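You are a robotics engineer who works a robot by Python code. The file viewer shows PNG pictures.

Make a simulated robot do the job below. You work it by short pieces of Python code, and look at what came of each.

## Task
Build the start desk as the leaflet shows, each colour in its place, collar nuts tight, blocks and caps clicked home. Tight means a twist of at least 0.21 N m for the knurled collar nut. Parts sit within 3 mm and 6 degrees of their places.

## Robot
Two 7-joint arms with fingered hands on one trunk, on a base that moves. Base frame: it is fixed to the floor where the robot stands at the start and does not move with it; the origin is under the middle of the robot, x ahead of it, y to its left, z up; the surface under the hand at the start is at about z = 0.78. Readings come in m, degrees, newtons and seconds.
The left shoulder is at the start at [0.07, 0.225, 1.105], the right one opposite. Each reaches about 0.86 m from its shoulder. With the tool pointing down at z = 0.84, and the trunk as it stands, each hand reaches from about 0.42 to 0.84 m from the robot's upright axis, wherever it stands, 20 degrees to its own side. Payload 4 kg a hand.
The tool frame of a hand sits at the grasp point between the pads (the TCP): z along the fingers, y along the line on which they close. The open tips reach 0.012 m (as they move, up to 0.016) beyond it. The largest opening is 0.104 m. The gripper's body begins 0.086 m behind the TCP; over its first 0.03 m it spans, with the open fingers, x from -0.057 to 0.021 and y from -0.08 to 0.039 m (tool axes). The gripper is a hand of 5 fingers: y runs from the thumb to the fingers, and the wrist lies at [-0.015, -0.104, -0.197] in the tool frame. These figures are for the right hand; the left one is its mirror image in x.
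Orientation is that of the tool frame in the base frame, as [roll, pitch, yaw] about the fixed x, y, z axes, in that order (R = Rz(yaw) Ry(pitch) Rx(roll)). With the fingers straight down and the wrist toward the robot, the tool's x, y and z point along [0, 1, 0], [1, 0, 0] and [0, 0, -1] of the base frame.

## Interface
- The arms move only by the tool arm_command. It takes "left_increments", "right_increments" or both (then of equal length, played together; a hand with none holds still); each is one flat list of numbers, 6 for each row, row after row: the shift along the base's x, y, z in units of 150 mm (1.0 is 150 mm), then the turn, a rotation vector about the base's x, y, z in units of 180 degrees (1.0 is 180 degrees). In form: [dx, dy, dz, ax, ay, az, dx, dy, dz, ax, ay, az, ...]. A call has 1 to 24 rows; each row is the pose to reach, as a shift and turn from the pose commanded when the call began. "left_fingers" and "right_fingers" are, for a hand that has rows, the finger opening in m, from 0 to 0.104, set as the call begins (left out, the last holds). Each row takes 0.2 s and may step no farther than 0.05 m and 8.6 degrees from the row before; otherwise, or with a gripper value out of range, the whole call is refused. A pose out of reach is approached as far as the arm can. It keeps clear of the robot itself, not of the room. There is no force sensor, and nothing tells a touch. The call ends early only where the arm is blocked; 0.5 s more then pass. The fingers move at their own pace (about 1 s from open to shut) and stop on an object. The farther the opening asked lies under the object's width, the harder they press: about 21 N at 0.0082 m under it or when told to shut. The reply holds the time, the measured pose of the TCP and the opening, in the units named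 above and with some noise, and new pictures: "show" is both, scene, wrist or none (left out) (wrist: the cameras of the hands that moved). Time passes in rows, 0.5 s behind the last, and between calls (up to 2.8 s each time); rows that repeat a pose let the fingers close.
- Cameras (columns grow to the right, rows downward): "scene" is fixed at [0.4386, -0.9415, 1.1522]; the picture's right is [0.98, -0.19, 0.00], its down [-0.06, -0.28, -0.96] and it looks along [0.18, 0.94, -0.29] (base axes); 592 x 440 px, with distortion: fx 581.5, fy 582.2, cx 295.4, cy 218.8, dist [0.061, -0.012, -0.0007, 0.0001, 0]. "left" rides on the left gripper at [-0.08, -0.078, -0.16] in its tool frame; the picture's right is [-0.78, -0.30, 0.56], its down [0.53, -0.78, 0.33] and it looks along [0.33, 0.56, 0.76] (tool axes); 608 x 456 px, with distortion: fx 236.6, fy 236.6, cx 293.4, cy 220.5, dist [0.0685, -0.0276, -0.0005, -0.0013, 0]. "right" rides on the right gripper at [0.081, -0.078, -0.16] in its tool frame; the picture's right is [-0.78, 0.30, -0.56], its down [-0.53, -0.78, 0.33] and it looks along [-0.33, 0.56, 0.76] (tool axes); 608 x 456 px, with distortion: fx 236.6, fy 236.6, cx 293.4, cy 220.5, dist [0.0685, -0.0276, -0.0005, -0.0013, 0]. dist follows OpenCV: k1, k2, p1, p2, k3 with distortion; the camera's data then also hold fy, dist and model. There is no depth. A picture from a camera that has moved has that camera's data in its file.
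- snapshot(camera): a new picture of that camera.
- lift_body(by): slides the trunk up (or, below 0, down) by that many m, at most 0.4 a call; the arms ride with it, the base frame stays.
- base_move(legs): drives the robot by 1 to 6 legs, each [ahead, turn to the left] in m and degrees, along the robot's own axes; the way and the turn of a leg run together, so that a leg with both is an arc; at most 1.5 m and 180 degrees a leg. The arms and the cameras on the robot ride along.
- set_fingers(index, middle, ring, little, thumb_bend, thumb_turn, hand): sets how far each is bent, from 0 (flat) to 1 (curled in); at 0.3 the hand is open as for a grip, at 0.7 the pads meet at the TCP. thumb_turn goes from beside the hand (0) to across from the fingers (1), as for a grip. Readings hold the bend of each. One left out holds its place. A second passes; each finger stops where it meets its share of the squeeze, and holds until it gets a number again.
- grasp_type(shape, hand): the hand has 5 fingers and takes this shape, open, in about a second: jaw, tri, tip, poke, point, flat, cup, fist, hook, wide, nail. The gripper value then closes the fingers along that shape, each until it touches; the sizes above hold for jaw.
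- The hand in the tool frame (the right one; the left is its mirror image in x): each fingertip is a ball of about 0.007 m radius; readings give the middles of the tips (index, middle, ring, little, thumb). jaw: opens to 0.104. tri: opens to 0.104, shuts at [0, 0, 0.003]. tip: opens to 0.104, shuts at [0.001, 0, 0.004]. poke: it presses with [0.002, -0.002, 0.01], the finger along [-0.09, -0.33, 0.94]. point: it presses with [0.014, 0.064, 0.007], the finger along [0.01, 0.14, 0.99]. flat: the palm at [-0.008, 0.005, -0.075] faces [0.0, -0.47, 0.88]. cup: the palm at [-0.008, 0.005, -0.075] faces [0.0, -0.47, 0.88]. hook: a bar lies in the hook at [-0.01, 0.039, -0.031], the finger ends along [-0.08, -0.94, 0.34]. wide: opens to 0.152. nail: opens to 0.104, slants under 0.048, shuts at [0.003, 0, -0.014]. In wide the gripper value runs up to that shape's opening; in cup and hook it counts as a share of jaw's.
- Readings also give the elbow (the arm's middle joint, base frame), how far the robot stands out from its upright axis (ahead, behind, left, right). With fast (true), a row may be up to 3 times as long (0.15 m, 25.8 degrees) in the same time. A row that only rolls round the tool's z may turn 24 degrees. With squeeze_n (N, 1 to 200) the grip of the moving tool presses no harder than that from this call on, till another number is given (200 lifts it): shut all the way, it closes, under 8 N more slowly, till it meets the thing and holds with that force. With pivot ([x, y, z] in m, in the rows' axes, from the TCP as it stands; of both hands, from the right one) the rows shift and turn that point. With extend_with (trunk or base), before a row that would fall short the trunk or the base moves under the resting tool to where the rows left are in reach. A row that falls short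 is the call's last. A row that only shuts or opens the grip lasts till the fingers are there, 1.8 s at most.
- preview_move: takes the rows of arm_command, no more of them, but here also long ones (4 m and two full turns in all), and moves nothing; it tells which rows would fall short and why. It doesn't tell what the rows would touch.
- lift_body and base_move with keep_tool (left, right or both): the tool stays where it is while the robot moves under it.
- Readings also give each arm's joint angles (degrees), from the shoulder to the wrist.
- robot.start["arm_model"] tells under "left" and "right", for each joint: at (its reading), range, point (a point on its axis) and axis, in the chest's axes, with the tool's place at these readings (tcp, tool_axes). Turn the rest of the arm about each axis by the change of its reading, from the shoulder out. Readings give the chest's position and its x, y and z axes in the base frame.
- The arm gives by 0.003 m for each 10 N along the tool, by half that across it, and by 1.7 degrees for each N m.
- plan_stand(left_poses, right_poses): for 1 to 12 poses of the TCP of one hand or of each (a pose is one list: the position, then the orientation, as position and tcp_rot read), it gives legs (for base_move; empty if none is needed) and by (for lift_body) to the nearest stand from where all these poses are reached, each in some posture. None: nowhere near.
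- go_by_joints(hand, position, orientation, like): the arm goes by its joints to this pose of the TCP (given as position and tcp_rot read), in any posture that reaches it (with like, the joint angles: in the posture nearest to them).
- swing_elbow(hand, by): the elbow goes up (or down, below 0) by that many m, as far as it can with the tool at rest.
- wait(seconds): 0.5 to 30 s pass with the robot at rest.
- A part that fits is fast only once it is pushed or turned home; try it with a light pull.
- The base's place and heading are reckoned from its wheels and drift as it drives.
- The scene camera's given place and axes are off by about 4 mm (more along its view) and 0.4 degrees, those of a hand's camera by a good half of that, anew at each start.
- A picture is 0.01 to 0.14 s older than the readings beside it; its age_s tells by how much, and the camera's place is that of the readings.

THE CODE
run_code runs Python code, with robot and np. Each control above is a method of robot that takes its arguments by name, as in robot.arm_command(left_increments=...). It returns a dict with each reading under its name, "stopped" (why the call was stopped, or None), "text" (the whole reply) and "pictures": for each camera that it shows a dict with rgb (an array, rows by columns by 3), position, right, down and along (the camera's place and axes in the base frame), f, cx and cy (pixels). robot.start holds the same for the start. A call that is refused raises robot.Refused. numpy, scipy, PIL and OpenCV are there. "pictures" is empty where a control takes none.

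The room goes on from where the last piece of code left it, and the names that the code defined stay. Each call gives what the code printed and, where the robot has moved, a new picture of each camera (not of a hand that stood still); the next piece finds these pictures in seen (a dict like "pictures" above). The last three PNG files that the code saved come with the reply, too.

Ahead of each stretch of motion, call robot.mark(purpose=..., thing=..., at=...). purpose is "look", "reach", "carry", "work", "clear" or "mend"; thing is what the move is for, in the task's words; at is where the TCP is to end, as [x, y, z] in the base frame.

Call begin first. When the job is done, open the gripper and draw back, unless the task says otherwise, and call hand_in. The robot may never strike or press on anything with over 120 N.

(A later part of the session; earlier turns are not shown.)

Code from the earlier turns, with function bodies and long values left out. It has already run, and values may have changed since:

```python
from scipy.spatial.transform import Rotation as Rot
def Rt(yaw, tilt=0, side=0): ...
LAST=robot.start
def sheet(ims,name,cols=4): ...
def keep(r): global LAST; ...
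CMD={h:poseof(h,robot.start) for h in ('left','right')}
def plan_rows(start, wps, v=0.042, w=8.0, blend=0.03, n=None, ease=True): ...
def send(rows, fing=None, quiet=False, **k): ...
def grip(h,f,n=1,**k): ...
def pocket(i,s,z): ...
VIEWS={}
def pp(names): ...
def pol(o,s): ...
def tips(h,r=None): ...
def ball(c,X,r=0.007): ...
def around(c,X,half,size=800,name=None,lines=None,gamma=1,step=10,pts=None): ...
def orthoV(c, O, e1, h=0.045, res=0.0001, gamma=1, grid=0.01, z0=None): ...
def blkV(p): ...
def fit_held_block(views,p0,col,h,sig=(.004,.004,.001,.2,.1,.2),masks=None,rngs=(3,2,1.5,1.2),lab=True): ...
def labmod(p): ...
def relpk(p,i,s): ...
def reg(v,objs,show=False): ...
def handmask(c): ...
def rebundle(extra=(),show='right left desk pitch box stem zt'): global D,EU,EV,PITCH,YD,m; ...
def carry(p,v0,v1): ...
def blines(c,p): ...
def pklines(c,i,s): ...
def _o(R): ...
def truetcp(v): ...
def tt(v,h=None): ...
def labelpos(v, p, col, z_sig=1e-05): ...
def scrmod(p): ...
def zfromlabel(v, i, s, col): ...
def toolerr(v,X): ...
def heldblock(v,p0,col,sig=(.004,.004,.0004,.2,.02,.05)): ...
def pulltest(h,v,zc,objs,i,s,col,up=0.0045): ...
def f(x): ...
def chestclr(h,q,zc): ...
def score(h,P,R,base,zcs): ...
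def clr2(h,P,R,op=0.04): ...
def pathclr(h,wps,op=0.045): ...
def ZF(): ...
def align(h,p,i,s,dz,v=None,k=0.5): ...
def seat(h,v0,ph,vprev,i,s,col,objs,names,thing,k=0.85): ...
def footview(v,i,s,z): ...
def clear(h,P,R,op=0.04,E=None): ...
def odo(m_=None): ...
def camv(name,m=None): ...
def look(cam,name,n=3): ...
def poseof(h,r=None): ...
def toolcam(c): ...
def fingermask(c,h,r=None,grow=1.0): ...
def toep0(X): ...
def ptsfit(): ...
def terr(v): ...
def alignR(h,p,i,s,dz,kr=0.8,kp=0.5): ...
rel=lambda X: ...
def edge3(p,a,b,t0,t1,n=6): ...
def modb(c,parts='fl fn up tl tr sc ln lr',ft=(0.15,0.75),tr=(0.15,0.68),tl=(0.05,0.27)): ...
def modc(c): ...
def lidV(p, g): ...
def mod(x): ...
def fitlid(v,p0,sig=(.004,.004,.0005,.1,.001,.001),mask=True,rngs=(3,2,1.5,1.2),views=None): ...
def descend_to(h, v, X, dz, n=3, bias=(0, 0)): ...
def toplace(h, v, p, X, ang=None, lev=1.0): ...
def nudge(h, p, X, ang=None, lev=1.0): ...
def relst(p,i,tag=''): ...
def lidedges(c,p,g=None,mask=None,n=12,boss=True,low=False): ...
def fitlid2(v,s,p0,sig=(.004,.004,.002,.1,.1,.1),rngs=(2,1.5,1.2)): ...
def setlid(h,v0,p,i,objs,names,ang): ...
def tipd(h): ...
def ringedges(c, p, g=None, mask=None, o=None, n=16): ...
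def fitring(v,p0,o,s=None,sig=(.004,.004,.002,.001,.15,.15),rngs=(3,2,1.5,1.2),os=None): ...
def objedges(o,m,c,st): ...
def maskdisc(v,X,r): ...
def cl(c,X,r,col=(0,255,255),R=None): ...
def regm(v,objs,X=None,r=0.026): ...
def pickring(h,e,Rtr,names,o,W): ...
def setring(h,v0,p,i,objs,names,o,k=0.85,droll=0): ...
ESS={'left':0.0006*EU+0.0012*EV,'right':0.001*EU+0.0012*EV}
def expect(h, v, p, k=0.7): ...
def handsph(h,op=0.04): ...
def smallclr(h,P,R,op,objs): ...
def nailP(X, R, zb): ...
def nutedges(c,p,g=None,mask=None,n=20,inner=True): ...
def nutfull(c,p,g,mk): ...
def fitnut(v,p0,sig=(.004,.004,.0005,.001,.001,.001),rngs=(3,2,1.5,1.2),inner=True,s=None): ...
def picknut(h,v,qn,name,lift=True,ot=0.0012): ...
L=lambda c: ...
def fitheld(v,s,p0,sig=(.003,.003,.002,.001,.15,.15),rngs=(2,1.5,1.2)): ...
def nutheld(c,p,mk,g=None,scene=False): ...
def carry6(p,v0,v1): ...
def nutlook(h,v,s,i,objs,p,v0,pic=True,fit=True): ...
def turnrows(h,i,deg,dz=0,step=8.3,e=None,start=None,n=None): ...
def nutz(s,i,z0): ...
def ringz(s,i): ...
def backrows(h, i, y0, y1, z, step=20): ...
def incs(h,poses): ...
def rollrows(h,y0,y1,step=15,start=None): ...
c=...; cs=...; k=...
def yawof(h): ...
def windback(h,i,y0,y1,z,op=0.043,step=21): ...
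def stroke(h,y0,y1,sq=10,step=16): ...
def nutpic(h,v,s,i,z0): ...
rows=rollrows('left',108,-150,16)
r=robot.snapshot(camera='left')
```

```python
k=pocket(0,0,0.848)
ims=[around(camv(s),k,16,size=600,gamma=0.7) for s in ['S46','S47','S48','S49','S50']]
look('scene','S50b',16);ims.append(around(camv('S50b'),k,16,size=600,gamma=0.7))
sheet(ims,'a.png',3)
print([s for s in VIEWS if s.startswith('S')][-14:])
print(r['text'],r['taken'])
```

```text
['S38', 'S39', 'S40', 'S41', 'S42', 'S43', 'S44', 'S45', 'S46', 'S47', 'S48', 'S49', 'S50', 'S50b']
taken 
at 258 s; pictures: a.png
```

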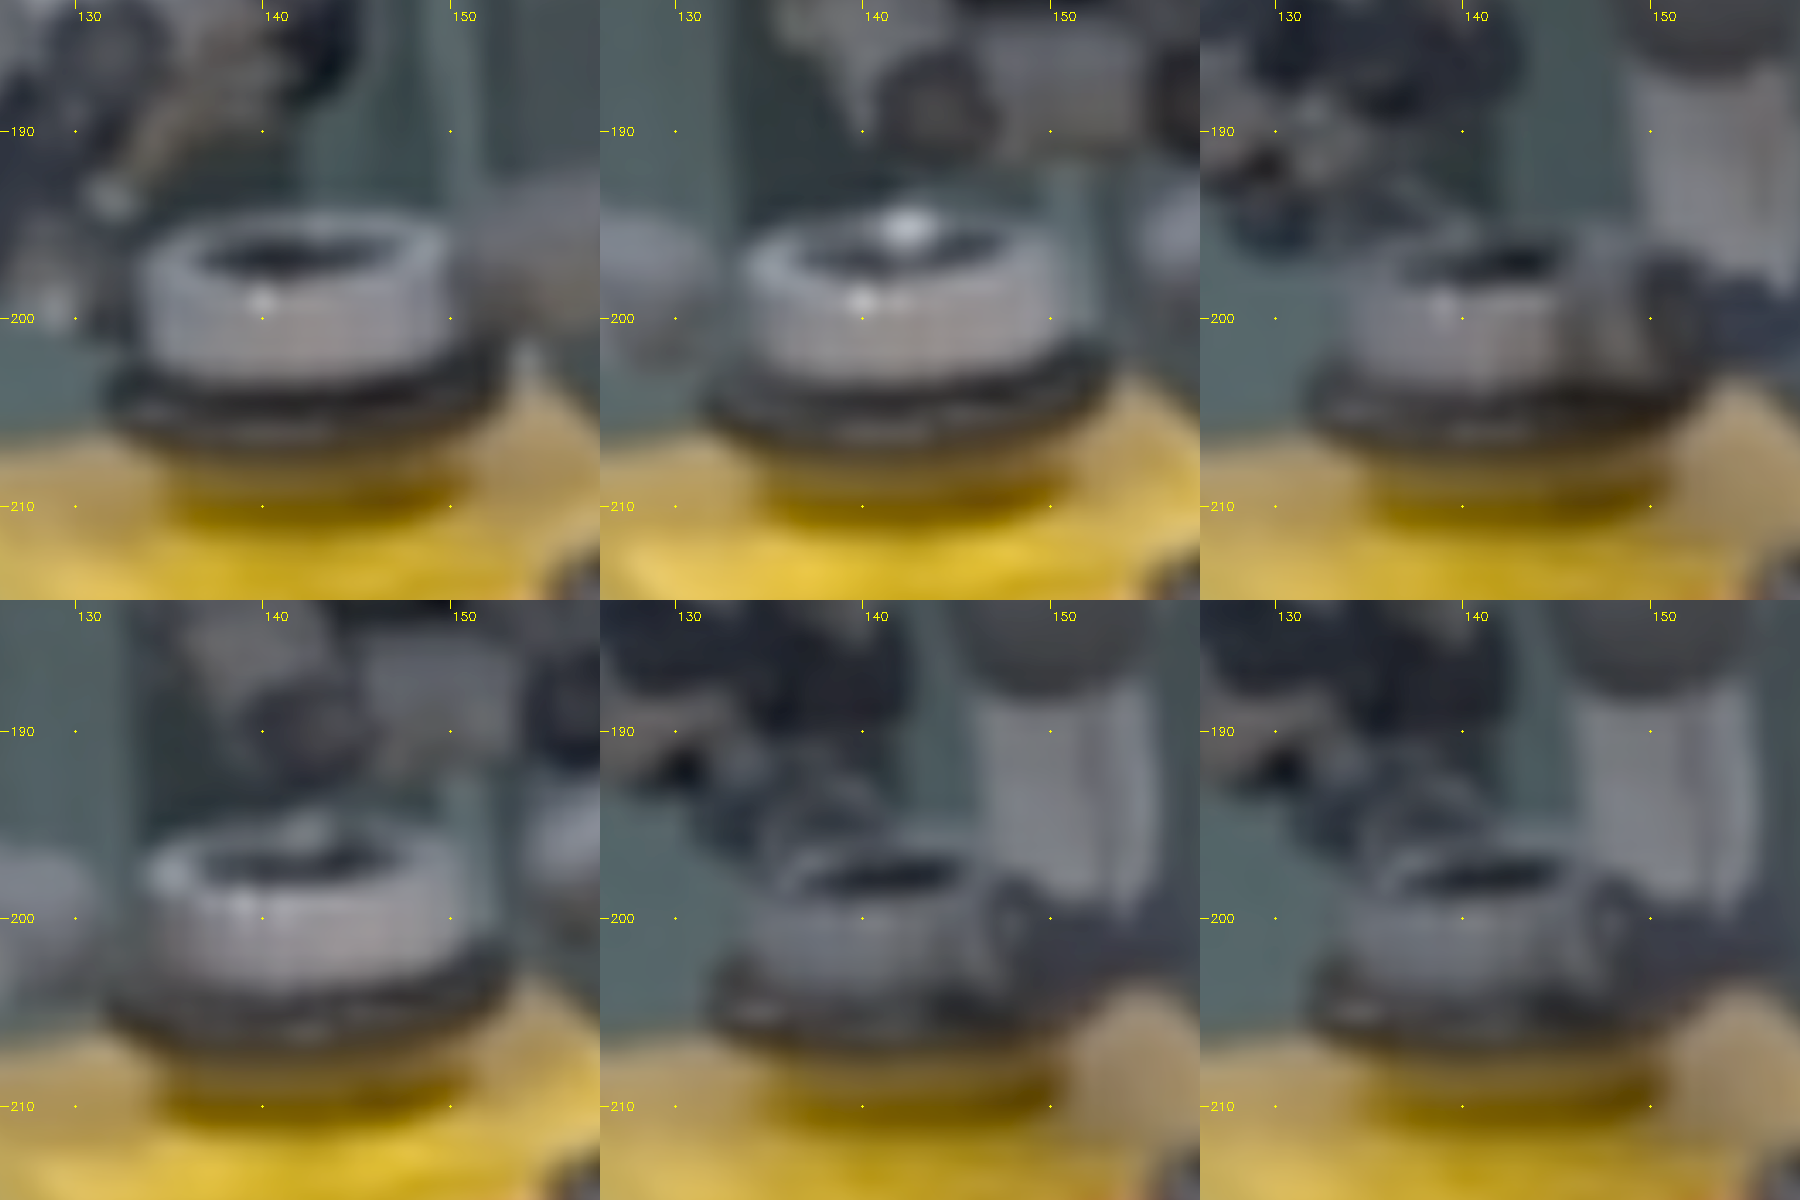

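```python
windback('left',0,-150,108,0.8360)
look('scene','S51',6);look('left','L76',3);print('nut z %.5f'%nutz('S51',0,0.8535))
stroke('left',108,-150)
nutpic('left','L77','S52',0,0.853)
k=pocket(0,0,0.848)
sheet([around(camv(s),k,16,size=600,gamma=0.7) for s in ['S49','S51','S52']]+[around(camv(s),k,45,size=600,gamma=0.7) for s in ['L73','L76','L77']],'a.png',3)
```

```text
left t=262.8 P [0.3446527139896894, 0.24053008730227704, 0.8381999999999998] rpy [180.0, 0.4, 108.9] err mm [1.5, 1.6, 2.2] deg [-0.4, -0.1, 0.3] open 0.0428 q [-8, 39, -50, 131, -14, -74, 60] chest 1.295
nut z 0.85380
left t=264.3 P [0.3442547095383999, 0.24073402959007845, 0.8385999999999999] rpy [179.9, 0.1, 108.7] err mm [1.1, 1.8, 2.6] deg [-0.1, -0.1, 0.1] open 0.0264 q [-8, 39, -50, 131, -14, -74, 59] chest 1.295
tips [-0.0031  0.02   -0.0133] [-0.0021 -0.0233 -0.0156] apart 0.0433
left t=268.4 P [0.3432438902112747, 0.23964396340497301, 0.8368999999999999] rpy [-180.0, -0.3, -149.2] err mm [0.1, 0.7, 0.9] deg [-0.2, 0.3, 0.2] open 0.026 q [71, 16, -121, 109, 72, -98, -158] chest 1.294
tips [-0.0026  0.0202 -0.0127] [-0.002  -0.0211 -0.015 ] apart 0.0413
nut z 0.85467
at 268 s; pictures: scene, a.png
```

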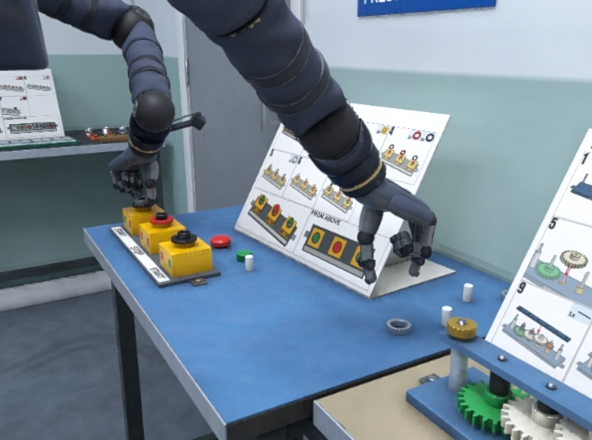

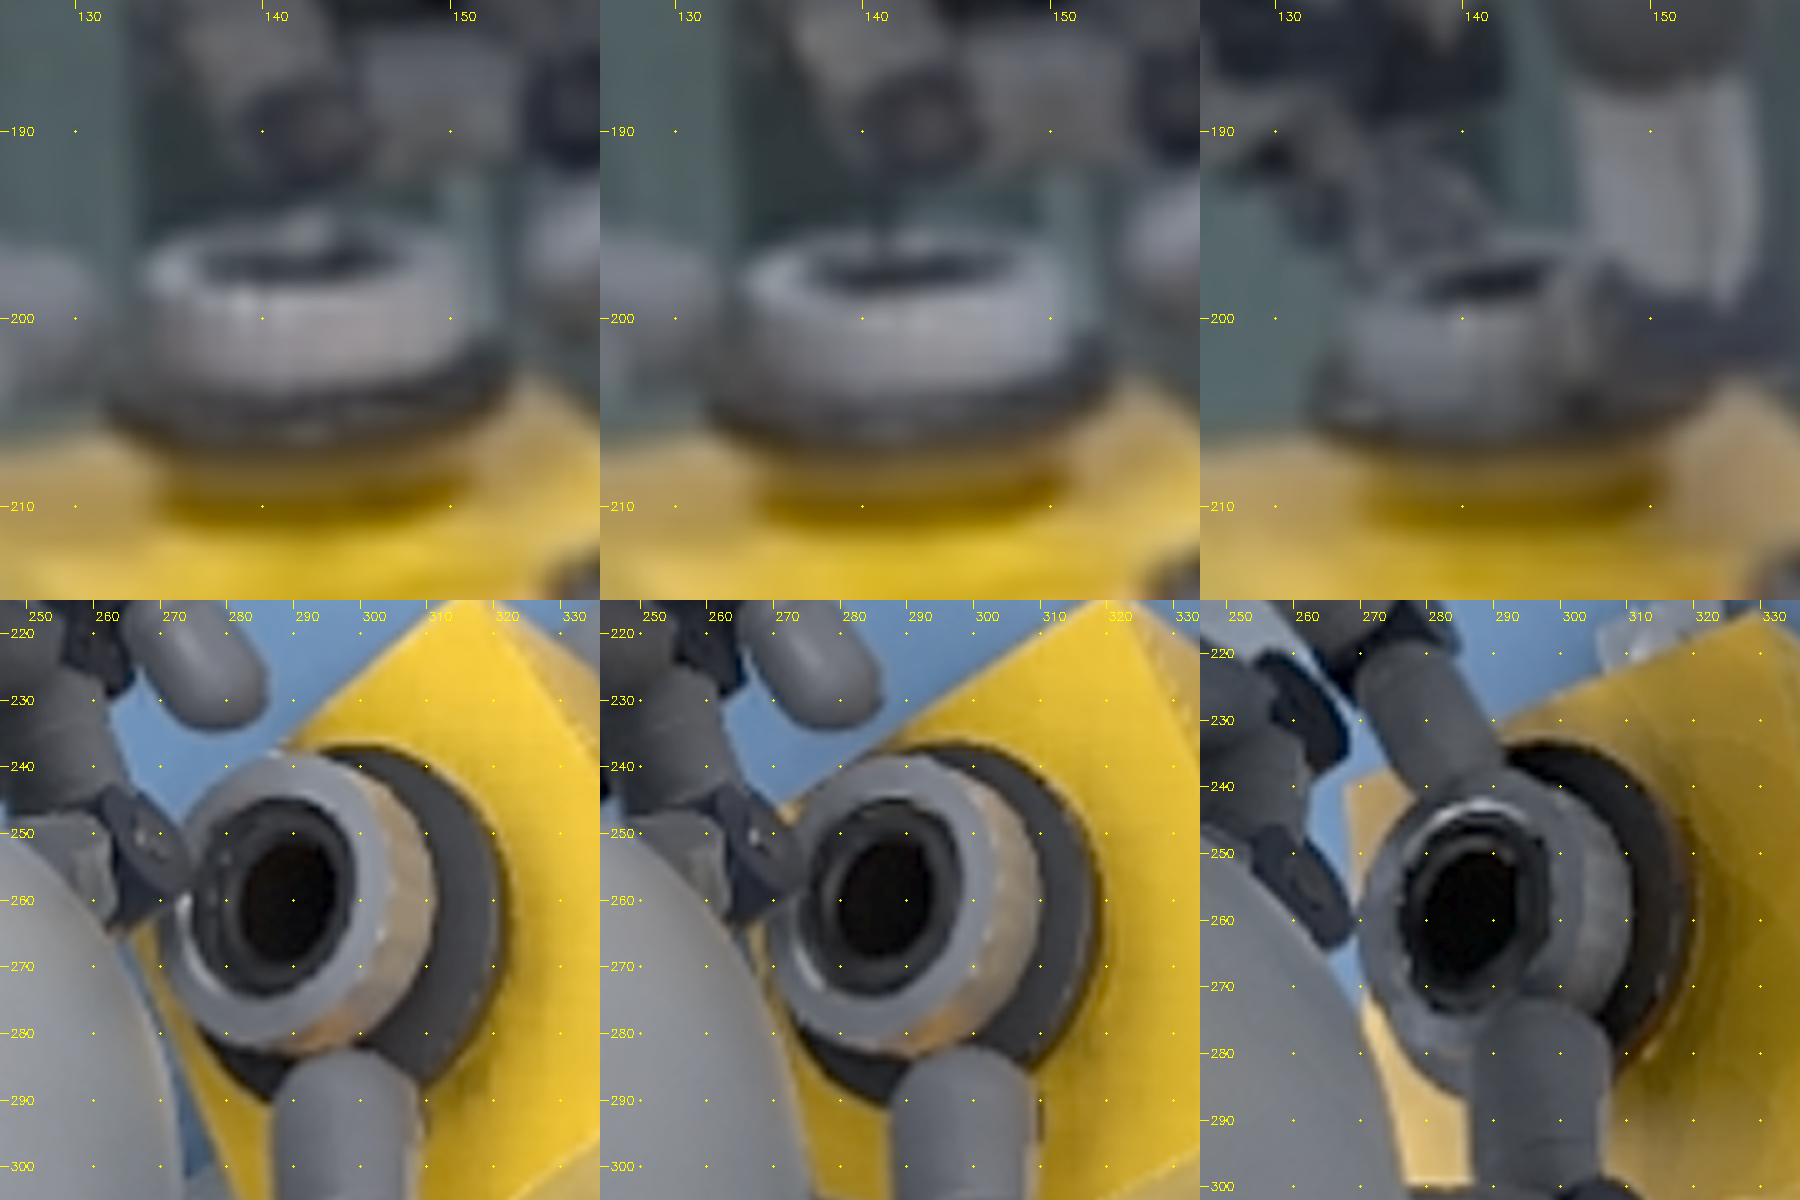

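```python
windback('left',0,-150,108,0.8357)
look('scene','S53',8);look('left','L78',4);z=nutz('S53',0,0.853);print('nut z %.5f'%z)
k=pocket(0,0,0.848)
sheet([around(camv(s),k,16,size=600,gamma=0.7) for s in ['S49','S51','S53']]+[around(camv(s),k,35,size=600,gamma=0.7) for s in ['L73','L76','L78']],'a.png',3)
```

```text
left t=272.8 P [0.3440487912257358, 0.24013603490071275, 0.8358999999999999] rpy [180.0, 0.3, 108.6] err mm [0.9, 1.2, 0.2] deg [-0.3, -0.1, 0.0] open 0.0426 q [-5, 41, -53, 131, -13, -74, 62] chest 1.294
nut z 0.85128
at 273 s; pictures: scene, left, a.png
```

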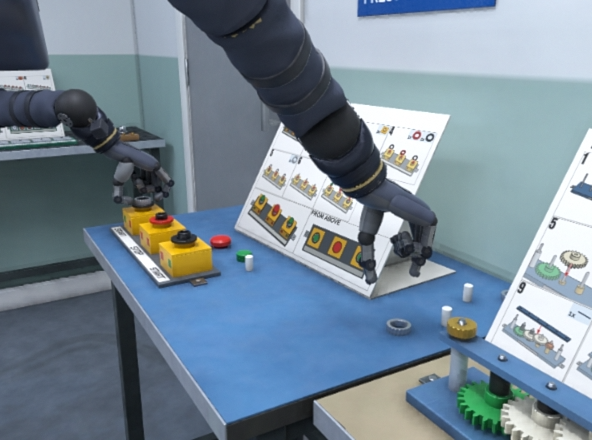

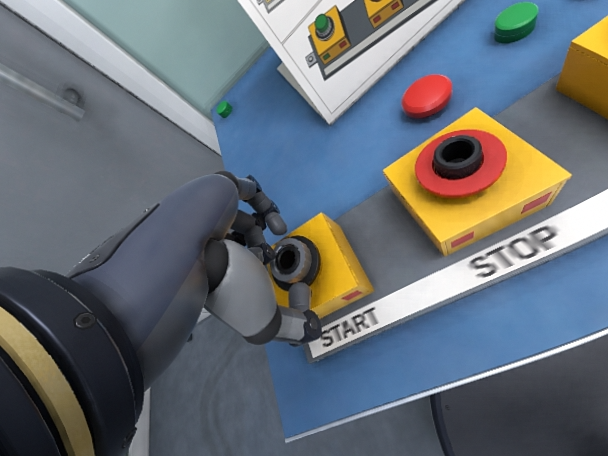

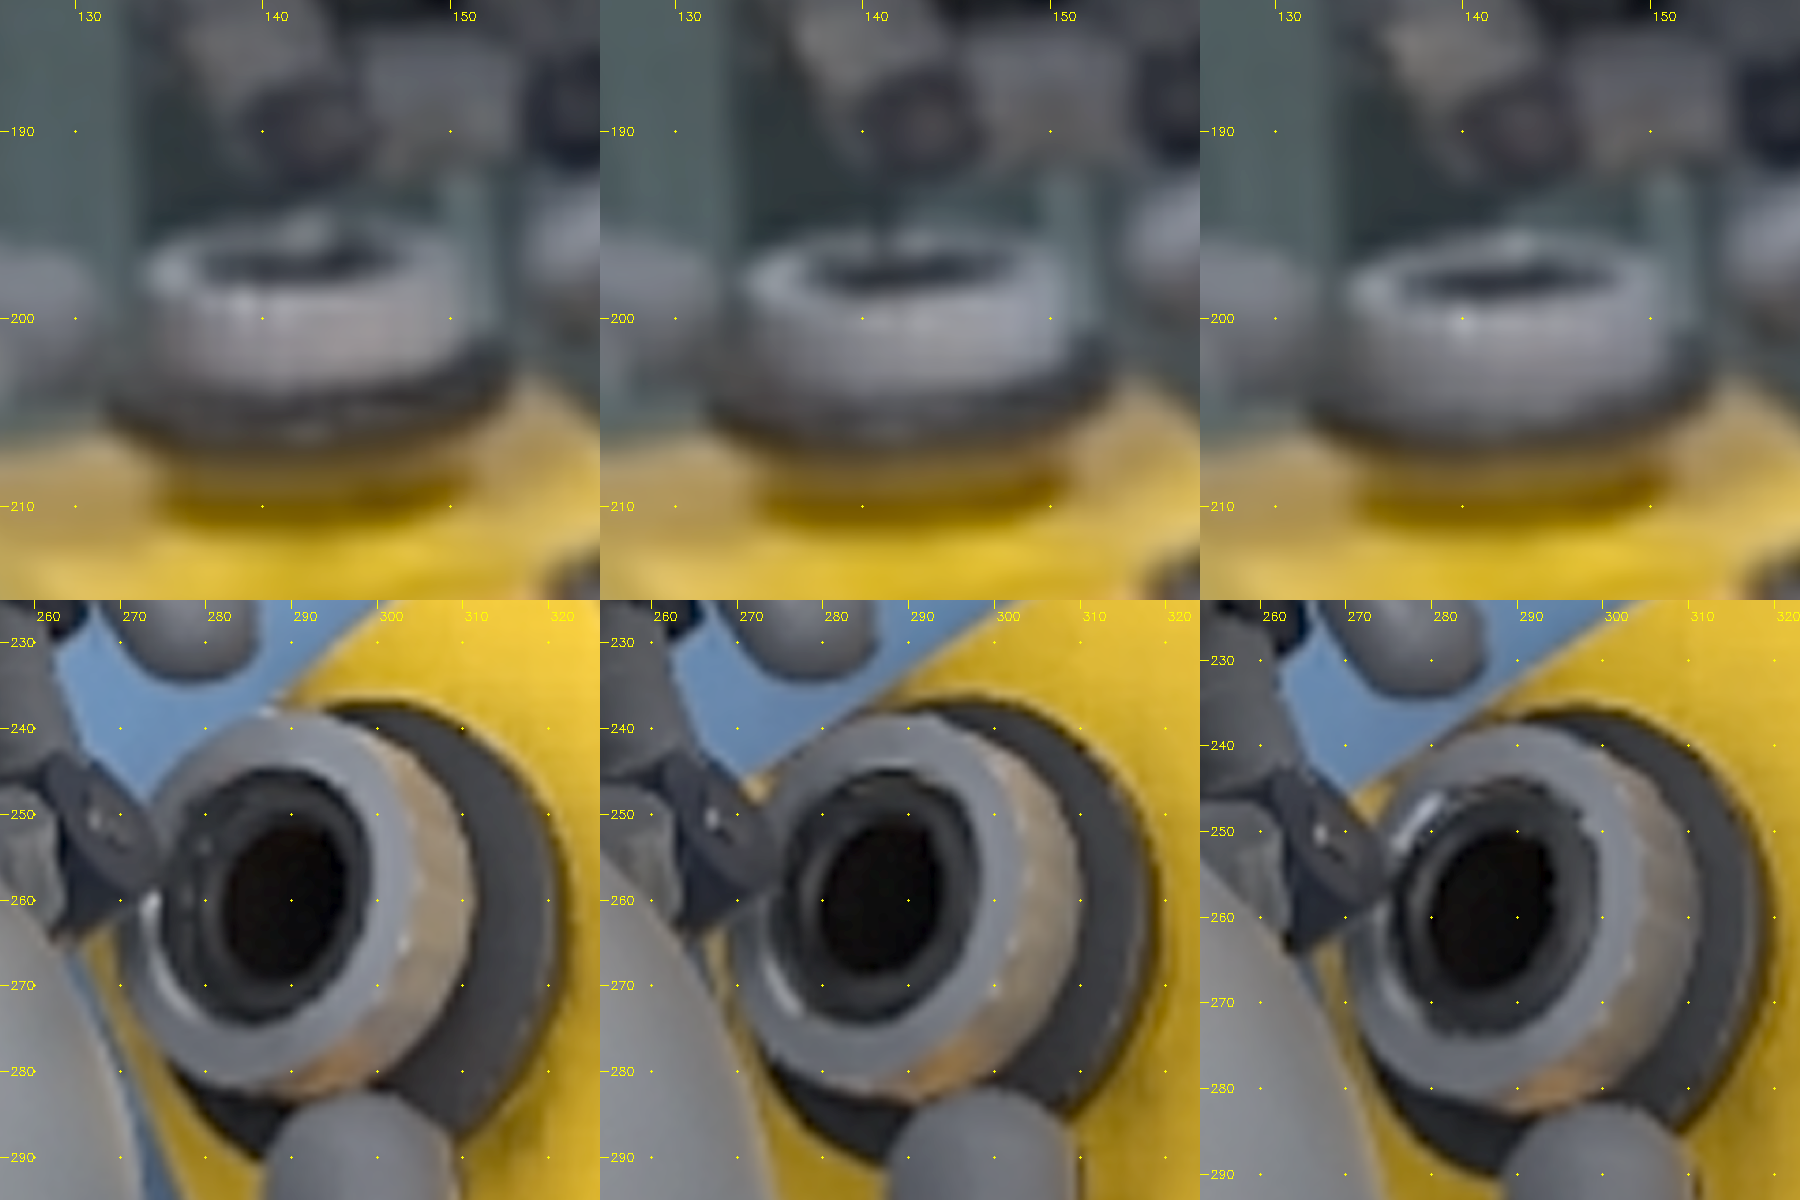

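```python
def lag(h):
    P,R=poseof(h);er=np.degrees(Rot.from_matrix(R@CMD[h][1].T).as_rotvec());T=np.array(LAST[h+'_fingertips'])
    print('   lag %.2f deg; tips x %.4f %.4f apart %.4f'%(er[2],T[0,0],T[4,0],T[0,1]-T[4,1]),LAST[h+'_bend']);return er[2]
grip('left',0.0,squeeze_n=16);lag('left');look('left','L79',3)
send({'left':rollrows('left',108,-20,14)});l=lag('left');look('left','L80',3)
k=pocket(0,0,0.848)
sheet([around(camv(s),k,45,size=900,gamma=0.7) for s in ['L79','L80']],'a.png',2)
```

```text
left t=274.3 P [0.34394583206940377, 0.2398370375560299, 0.8361999999999999] rpy [179.9, 0.1, 108.4] err mm [0.8, 0.9, 0.5] deg [-0.1, -0.1, -0.2] open 0.0269 q [-5, 41, -53, 131, -13, -74, 62] chest 1.294
   lag -0.17 deg; tips x -0.0019 -0.0015 apart 0.0433 [0.71, 0.97, 0.98, 0.99, 0.5, 1.0]
left t=277.1 P [0.34443296350298686, 0.23853216094637852, 0.8362999999999999] rpy [180.0, 0.0, -19.5] err mm [1.3, -0.4, 0.6] deg [-0.0, 0.0, -0.1] open 0.0261 q [49, 48, -87, 107, 93, -63, -83] chest 1.294
   lag -0.07 deg; tips x -0.0022 -0.0026 apart 0.0415 [0.71, 1.0, 1.0, 1.0, 0.5, 1.0]
at 277 s; pictures: scene, left, a.png
```

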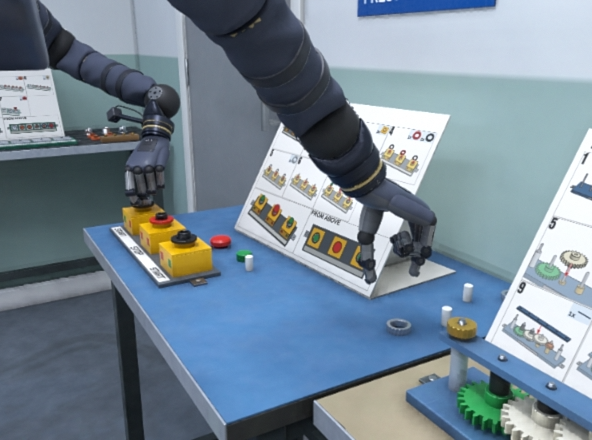

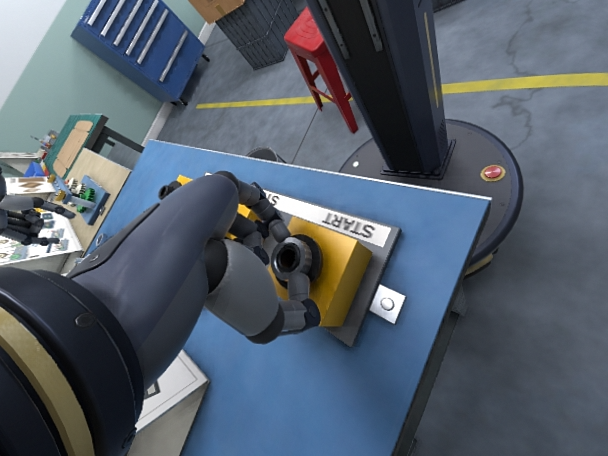

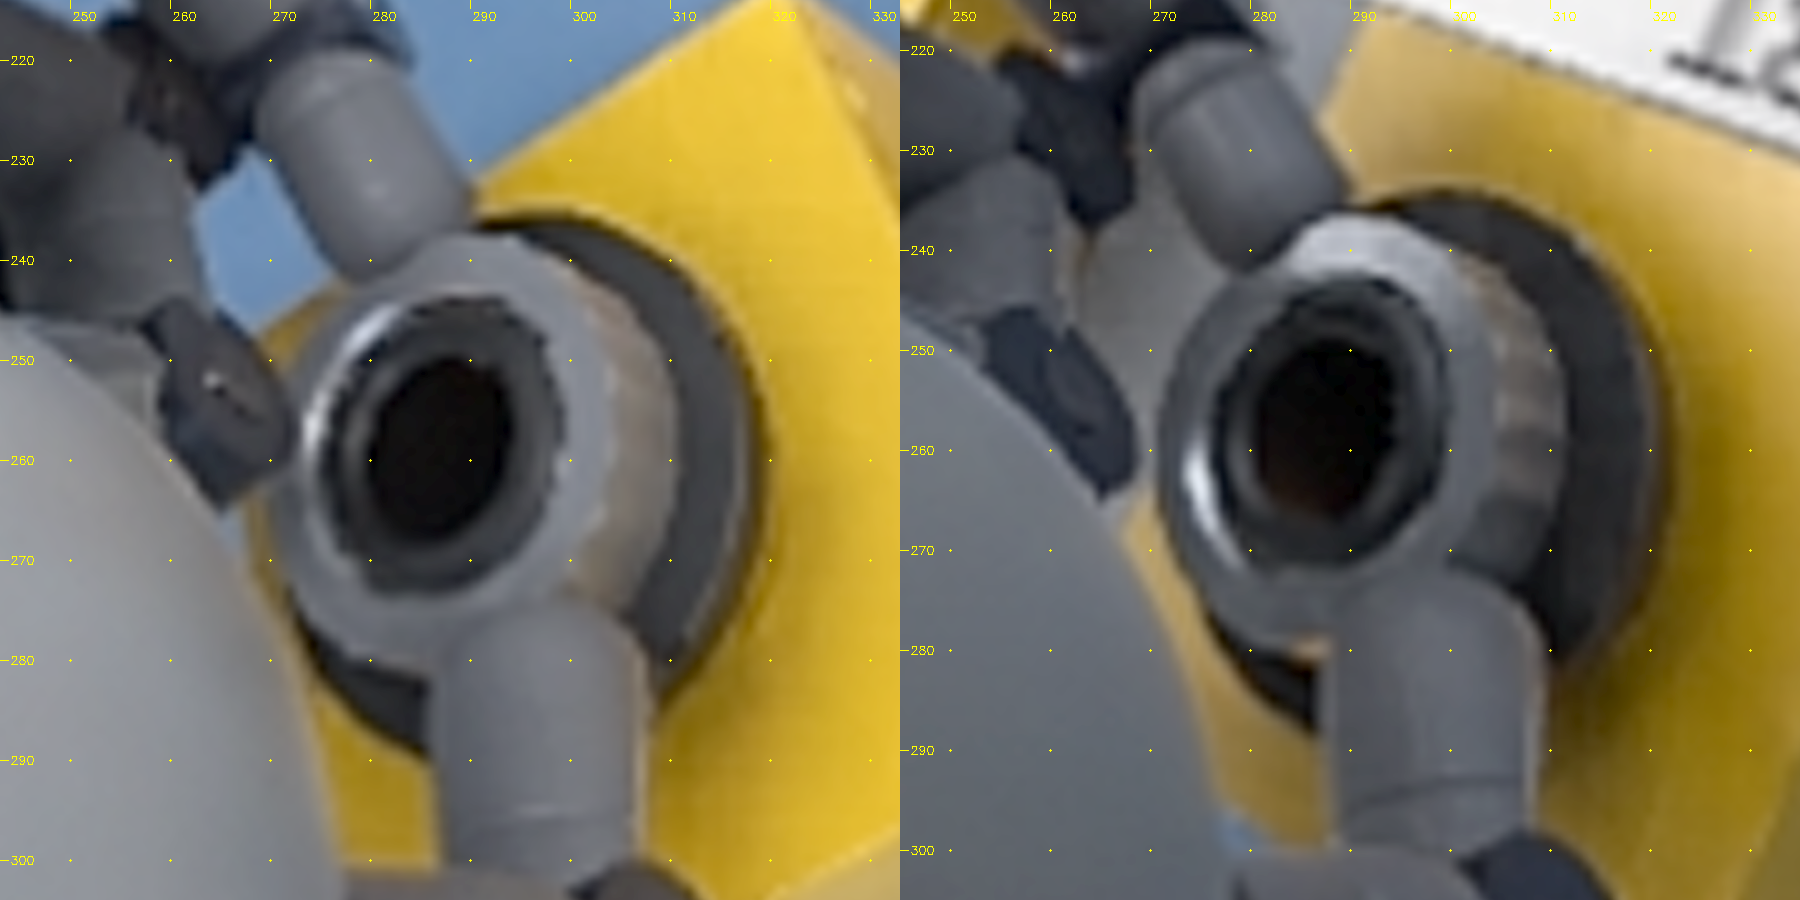

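```python
send({'left':rollrows('left',-20,-150,14)});l=lag('left');look('left','L81',3)
k=pocket(0,0,0.848)
sheet([around(camv(s),k,45,size=900,gamma=0.7) for s in ['L77','L81']],'a.png',2)
```

```text
left t=279.8 P [0.3497979136324712, 0.24507947414403033, 0.8375999999999999] rpy [179.8, 0.1, -149.1] err mm [6.6, 6.1, 1.9] deg [0.2, 0.0, 0.3] open 0.0213 q [69, 17, -119, 108, 71, -101, -159] chest 1.294
   lag 0.33 deg; tips x -0.0042 -0.0052 apart 0.0347 [0.72, 1.0, 1.0, 1.0, 0.5, 1.0]
at 280 s; pictures: scene, left, a.png
```

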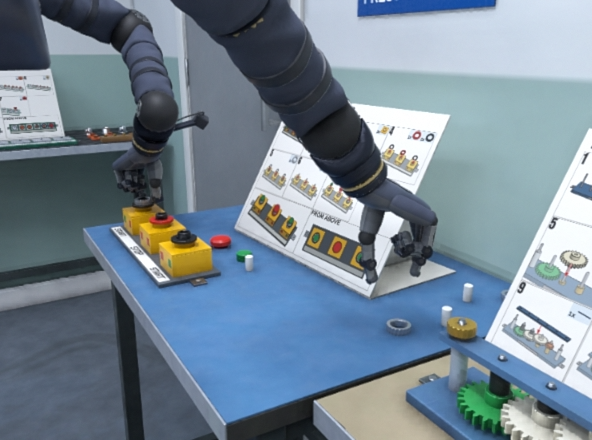

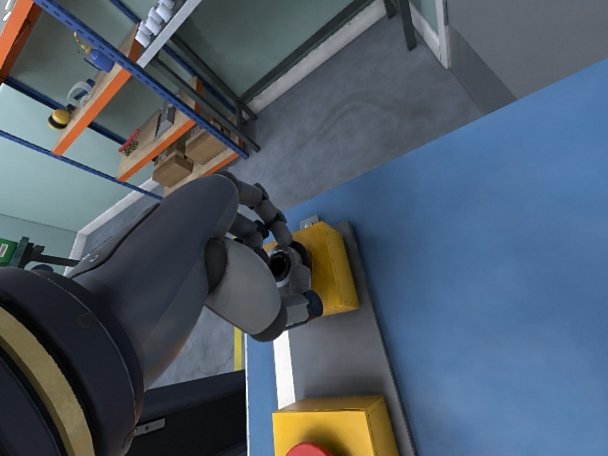

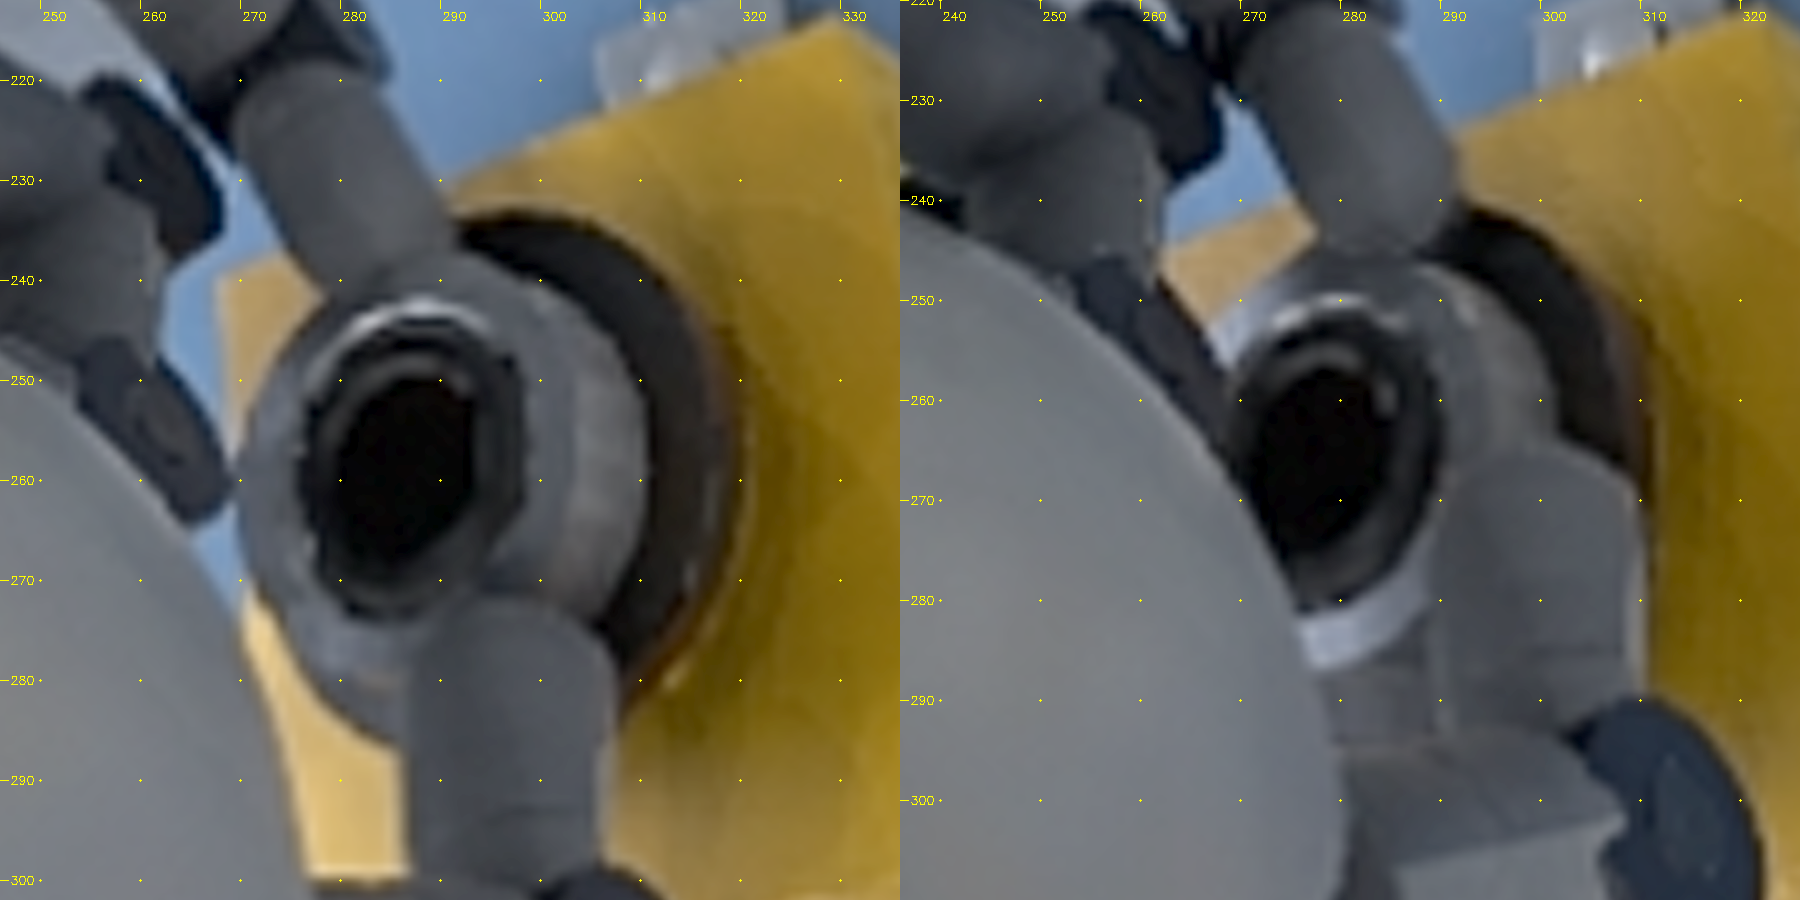

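```python
def avg(h,n=4):
    L=[]
    for i in range(n):
        keep(robot.wait(seconds=0.5));P,R=poseof(h);T=np.array(LAST[h+'_fingertips'])
        L.append(np.r_[(P-CMD[h][0])*1e3,np.degrees(Rot.from_matrix(R@CMD[h][1].T).as_rotvec()),T[0,:2]*1e3,T[4,:2]*1e3])
    L=np.array(L);print(h,'t',LAST['t'],'pos',L.mean(0)[:3].round(1),'rot',L.mean(0)[3:6].round(2),'yaw each',L[:,5].round(2),'index',L.mean(0)[6:8].round(1),'thumb',L.mean(0)[8:].round(1));return L.mean(0)
a1=avg('left',3)
windback('left',0,-150,-90,0.8352)
a2=avg('left',3)
look('left','L82',6);regm('L82','T0 T1 W',pocket(0,0,0.852),0.022);tt('L82');toolerr('L82',pocket(0,0,0.8507))
look('scene','S54',8);print('nut z %.5f'%nutz('S54',0,0.851))
k=pocket(0,0,0.848)
sheet([around(camv('S54'),k,20,size=900,gamma=0.7),around(camv('L82'),k,40,size=900,gamma=0.7)],'a.png',2)
```

```text
left t 281.3 pos [7.4 5.9 1.7] rot [ 0.27 -0.07  0.37] yaw each [0.33 0.33 0.43] index [-4.6 15.8] thumb [ -5.7 -18.1]
left t=284.2 P [0.344557658932808, 0.24103105090989865, 0.8358999999999999] rpy [179.9, 0.1, -89.3] err mm [1.4, 2.1, 0.7] deg [0.1, 0.1, 0.1] open 0.0431 q [62, 28, -103, 99, 90, -92, -127] chest 1.294
left t 285.7 pos [1.3 2.1 0.6] rot [0.1  0.1  0.13] yaw each [0.13 0.13 0.13] index [-1.2 29.3] thumb [ -1.5 -30. ]
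L82 jit [1.7, -0.5, -1.2, 0.4, 3.6, 0.0] {'T0': 0.17, 'T1': 0.07, 'W': 0.23}
L82 true TCP [0.3445, 0.2423, 0.8351] minus cmd uvz mm [2.4, 2.7, -0.1] rot [0.26, -0.17, 0.1]
target in tool mm [  1.6   1.7 -15.6]
nut z 0.85139
at 286 s; pictures: scene, left, a.png
```

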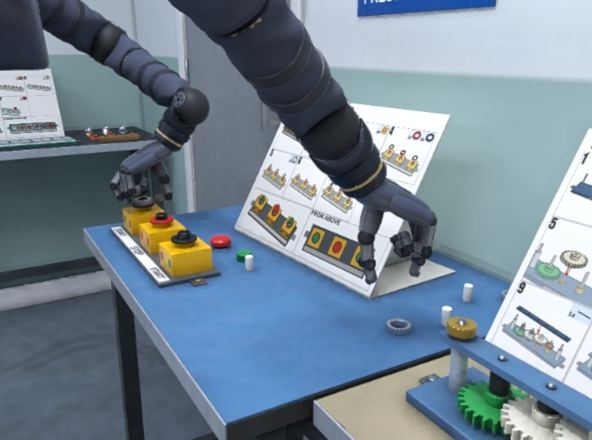

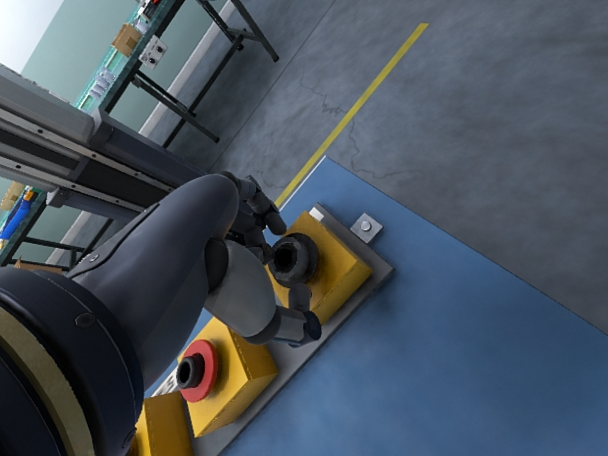

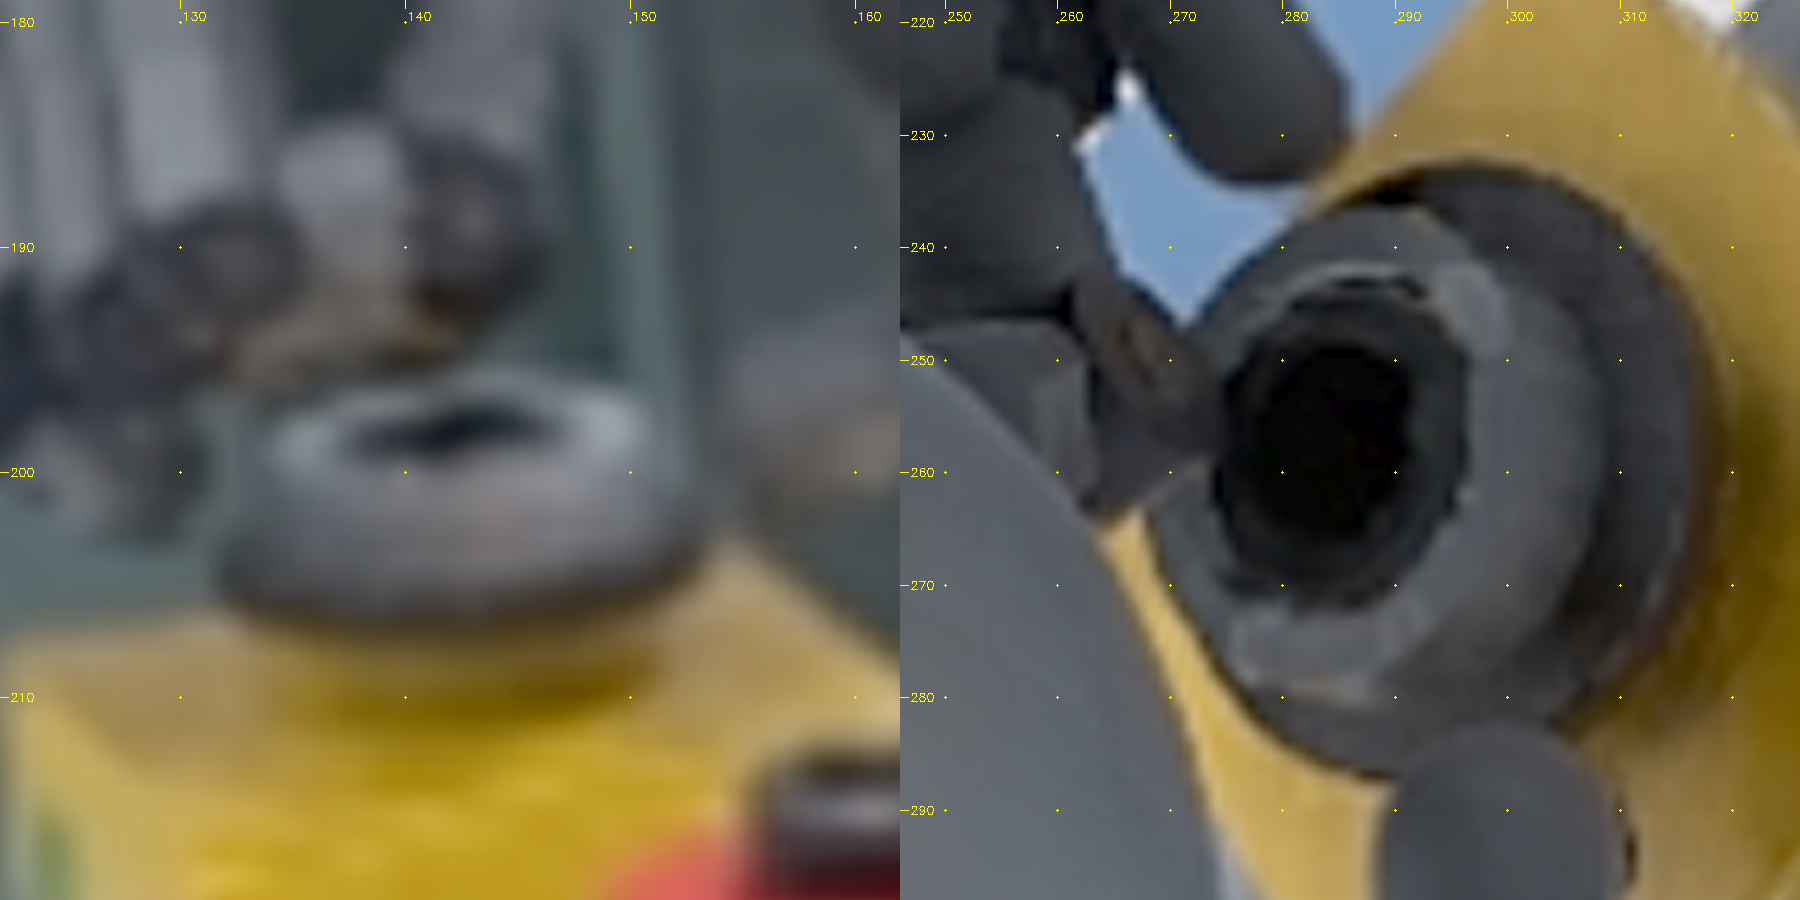

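```python
P,R=CMD['left'];P1=P+R@[0.0026,0.001,0]
send({'left':[(P1,R)]});
grip('left',0.0,squeeze_n=22);b0=avg('left',1);look('left','L83',4)
send({'left':[(P1,Rt(-95)),(P1,Rt(-100))]});b1=avg('left',1)
send({'left':[(P1,Rt(-105)),(P1,Rt(-110))]});b2=avg('left',1);look('left','L84',4)
k=pocket(0,0,0.848)
sheet([around(camv(s),k,40,size=900,gamma=0.6) for s in ['L83','L84']],'a.png',2)
```

```text
left t=286.5 P [0.34243602515951965, 0.23885190655211913, 0.8374999999999999] rpy [179.9, 0.1, -89.3] err mm [0.3, 2.5, 2.3] deg [0.1, 0.1, 0.1] open 0.0431 q [62, 28, -103, 99, 90, -92, -127] chest 1.294
left t=288.0 P [0.34283798166053453, 0.23904794474046998, 0.8371999999999999] rpy [-179.8, 0.2, -89.2] err mm [0.7, 2.7, 2.0] deg [0.2, -0.2, 0.2] open 0.0261 q [62, 28, -103, 100, 90, -92, -127] chest 1.294
left t 288.5 pos [0.7 2.7 2.1] rot [ 0.1  -0.2   0.03] yaw each [0.03] index [-1.7 19.6] thumb [ -1.9 -20.8]
left t=289.4 P [0.343111290682003, 0.2363451124891484, 0.8371999999999999] rpy [-179.5, -0.1, -99.0] err mm [1.0, -0.0, 2.0] deg [-0.2, -0.5, 0.4] open 0.0253 q [63, 25, -106, 100, 88, -93, -132] chest 1.296
left t 289.9 pos [1.1 0.1 2. ] rot [-0.07 -0.39  0.53] yaw each [0.53] index [-1.7 19.6] thumb [ -4.5 -21.6]
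left t=290.8 P [0.34290833640663293, 0.23604710315689686, 0.8381999999999998] rpy [-179.8, -0.2, -108.6] err mm [0.8, -0.3, 3.0] deg [-0.3, -0.1, 0.8] open 0.0253 q [64, 23, -108, 101, 85, -96, -137] chest 1.296
left t 291.3 pos [-1.6  2.3  2. ] rot [-0.16 -0.15  0.63] yaw each [0.63] index [-3.3 19.8] thumb [ -4.5 -21.6]
at 291 s; pictures: scene, left, a.png
```

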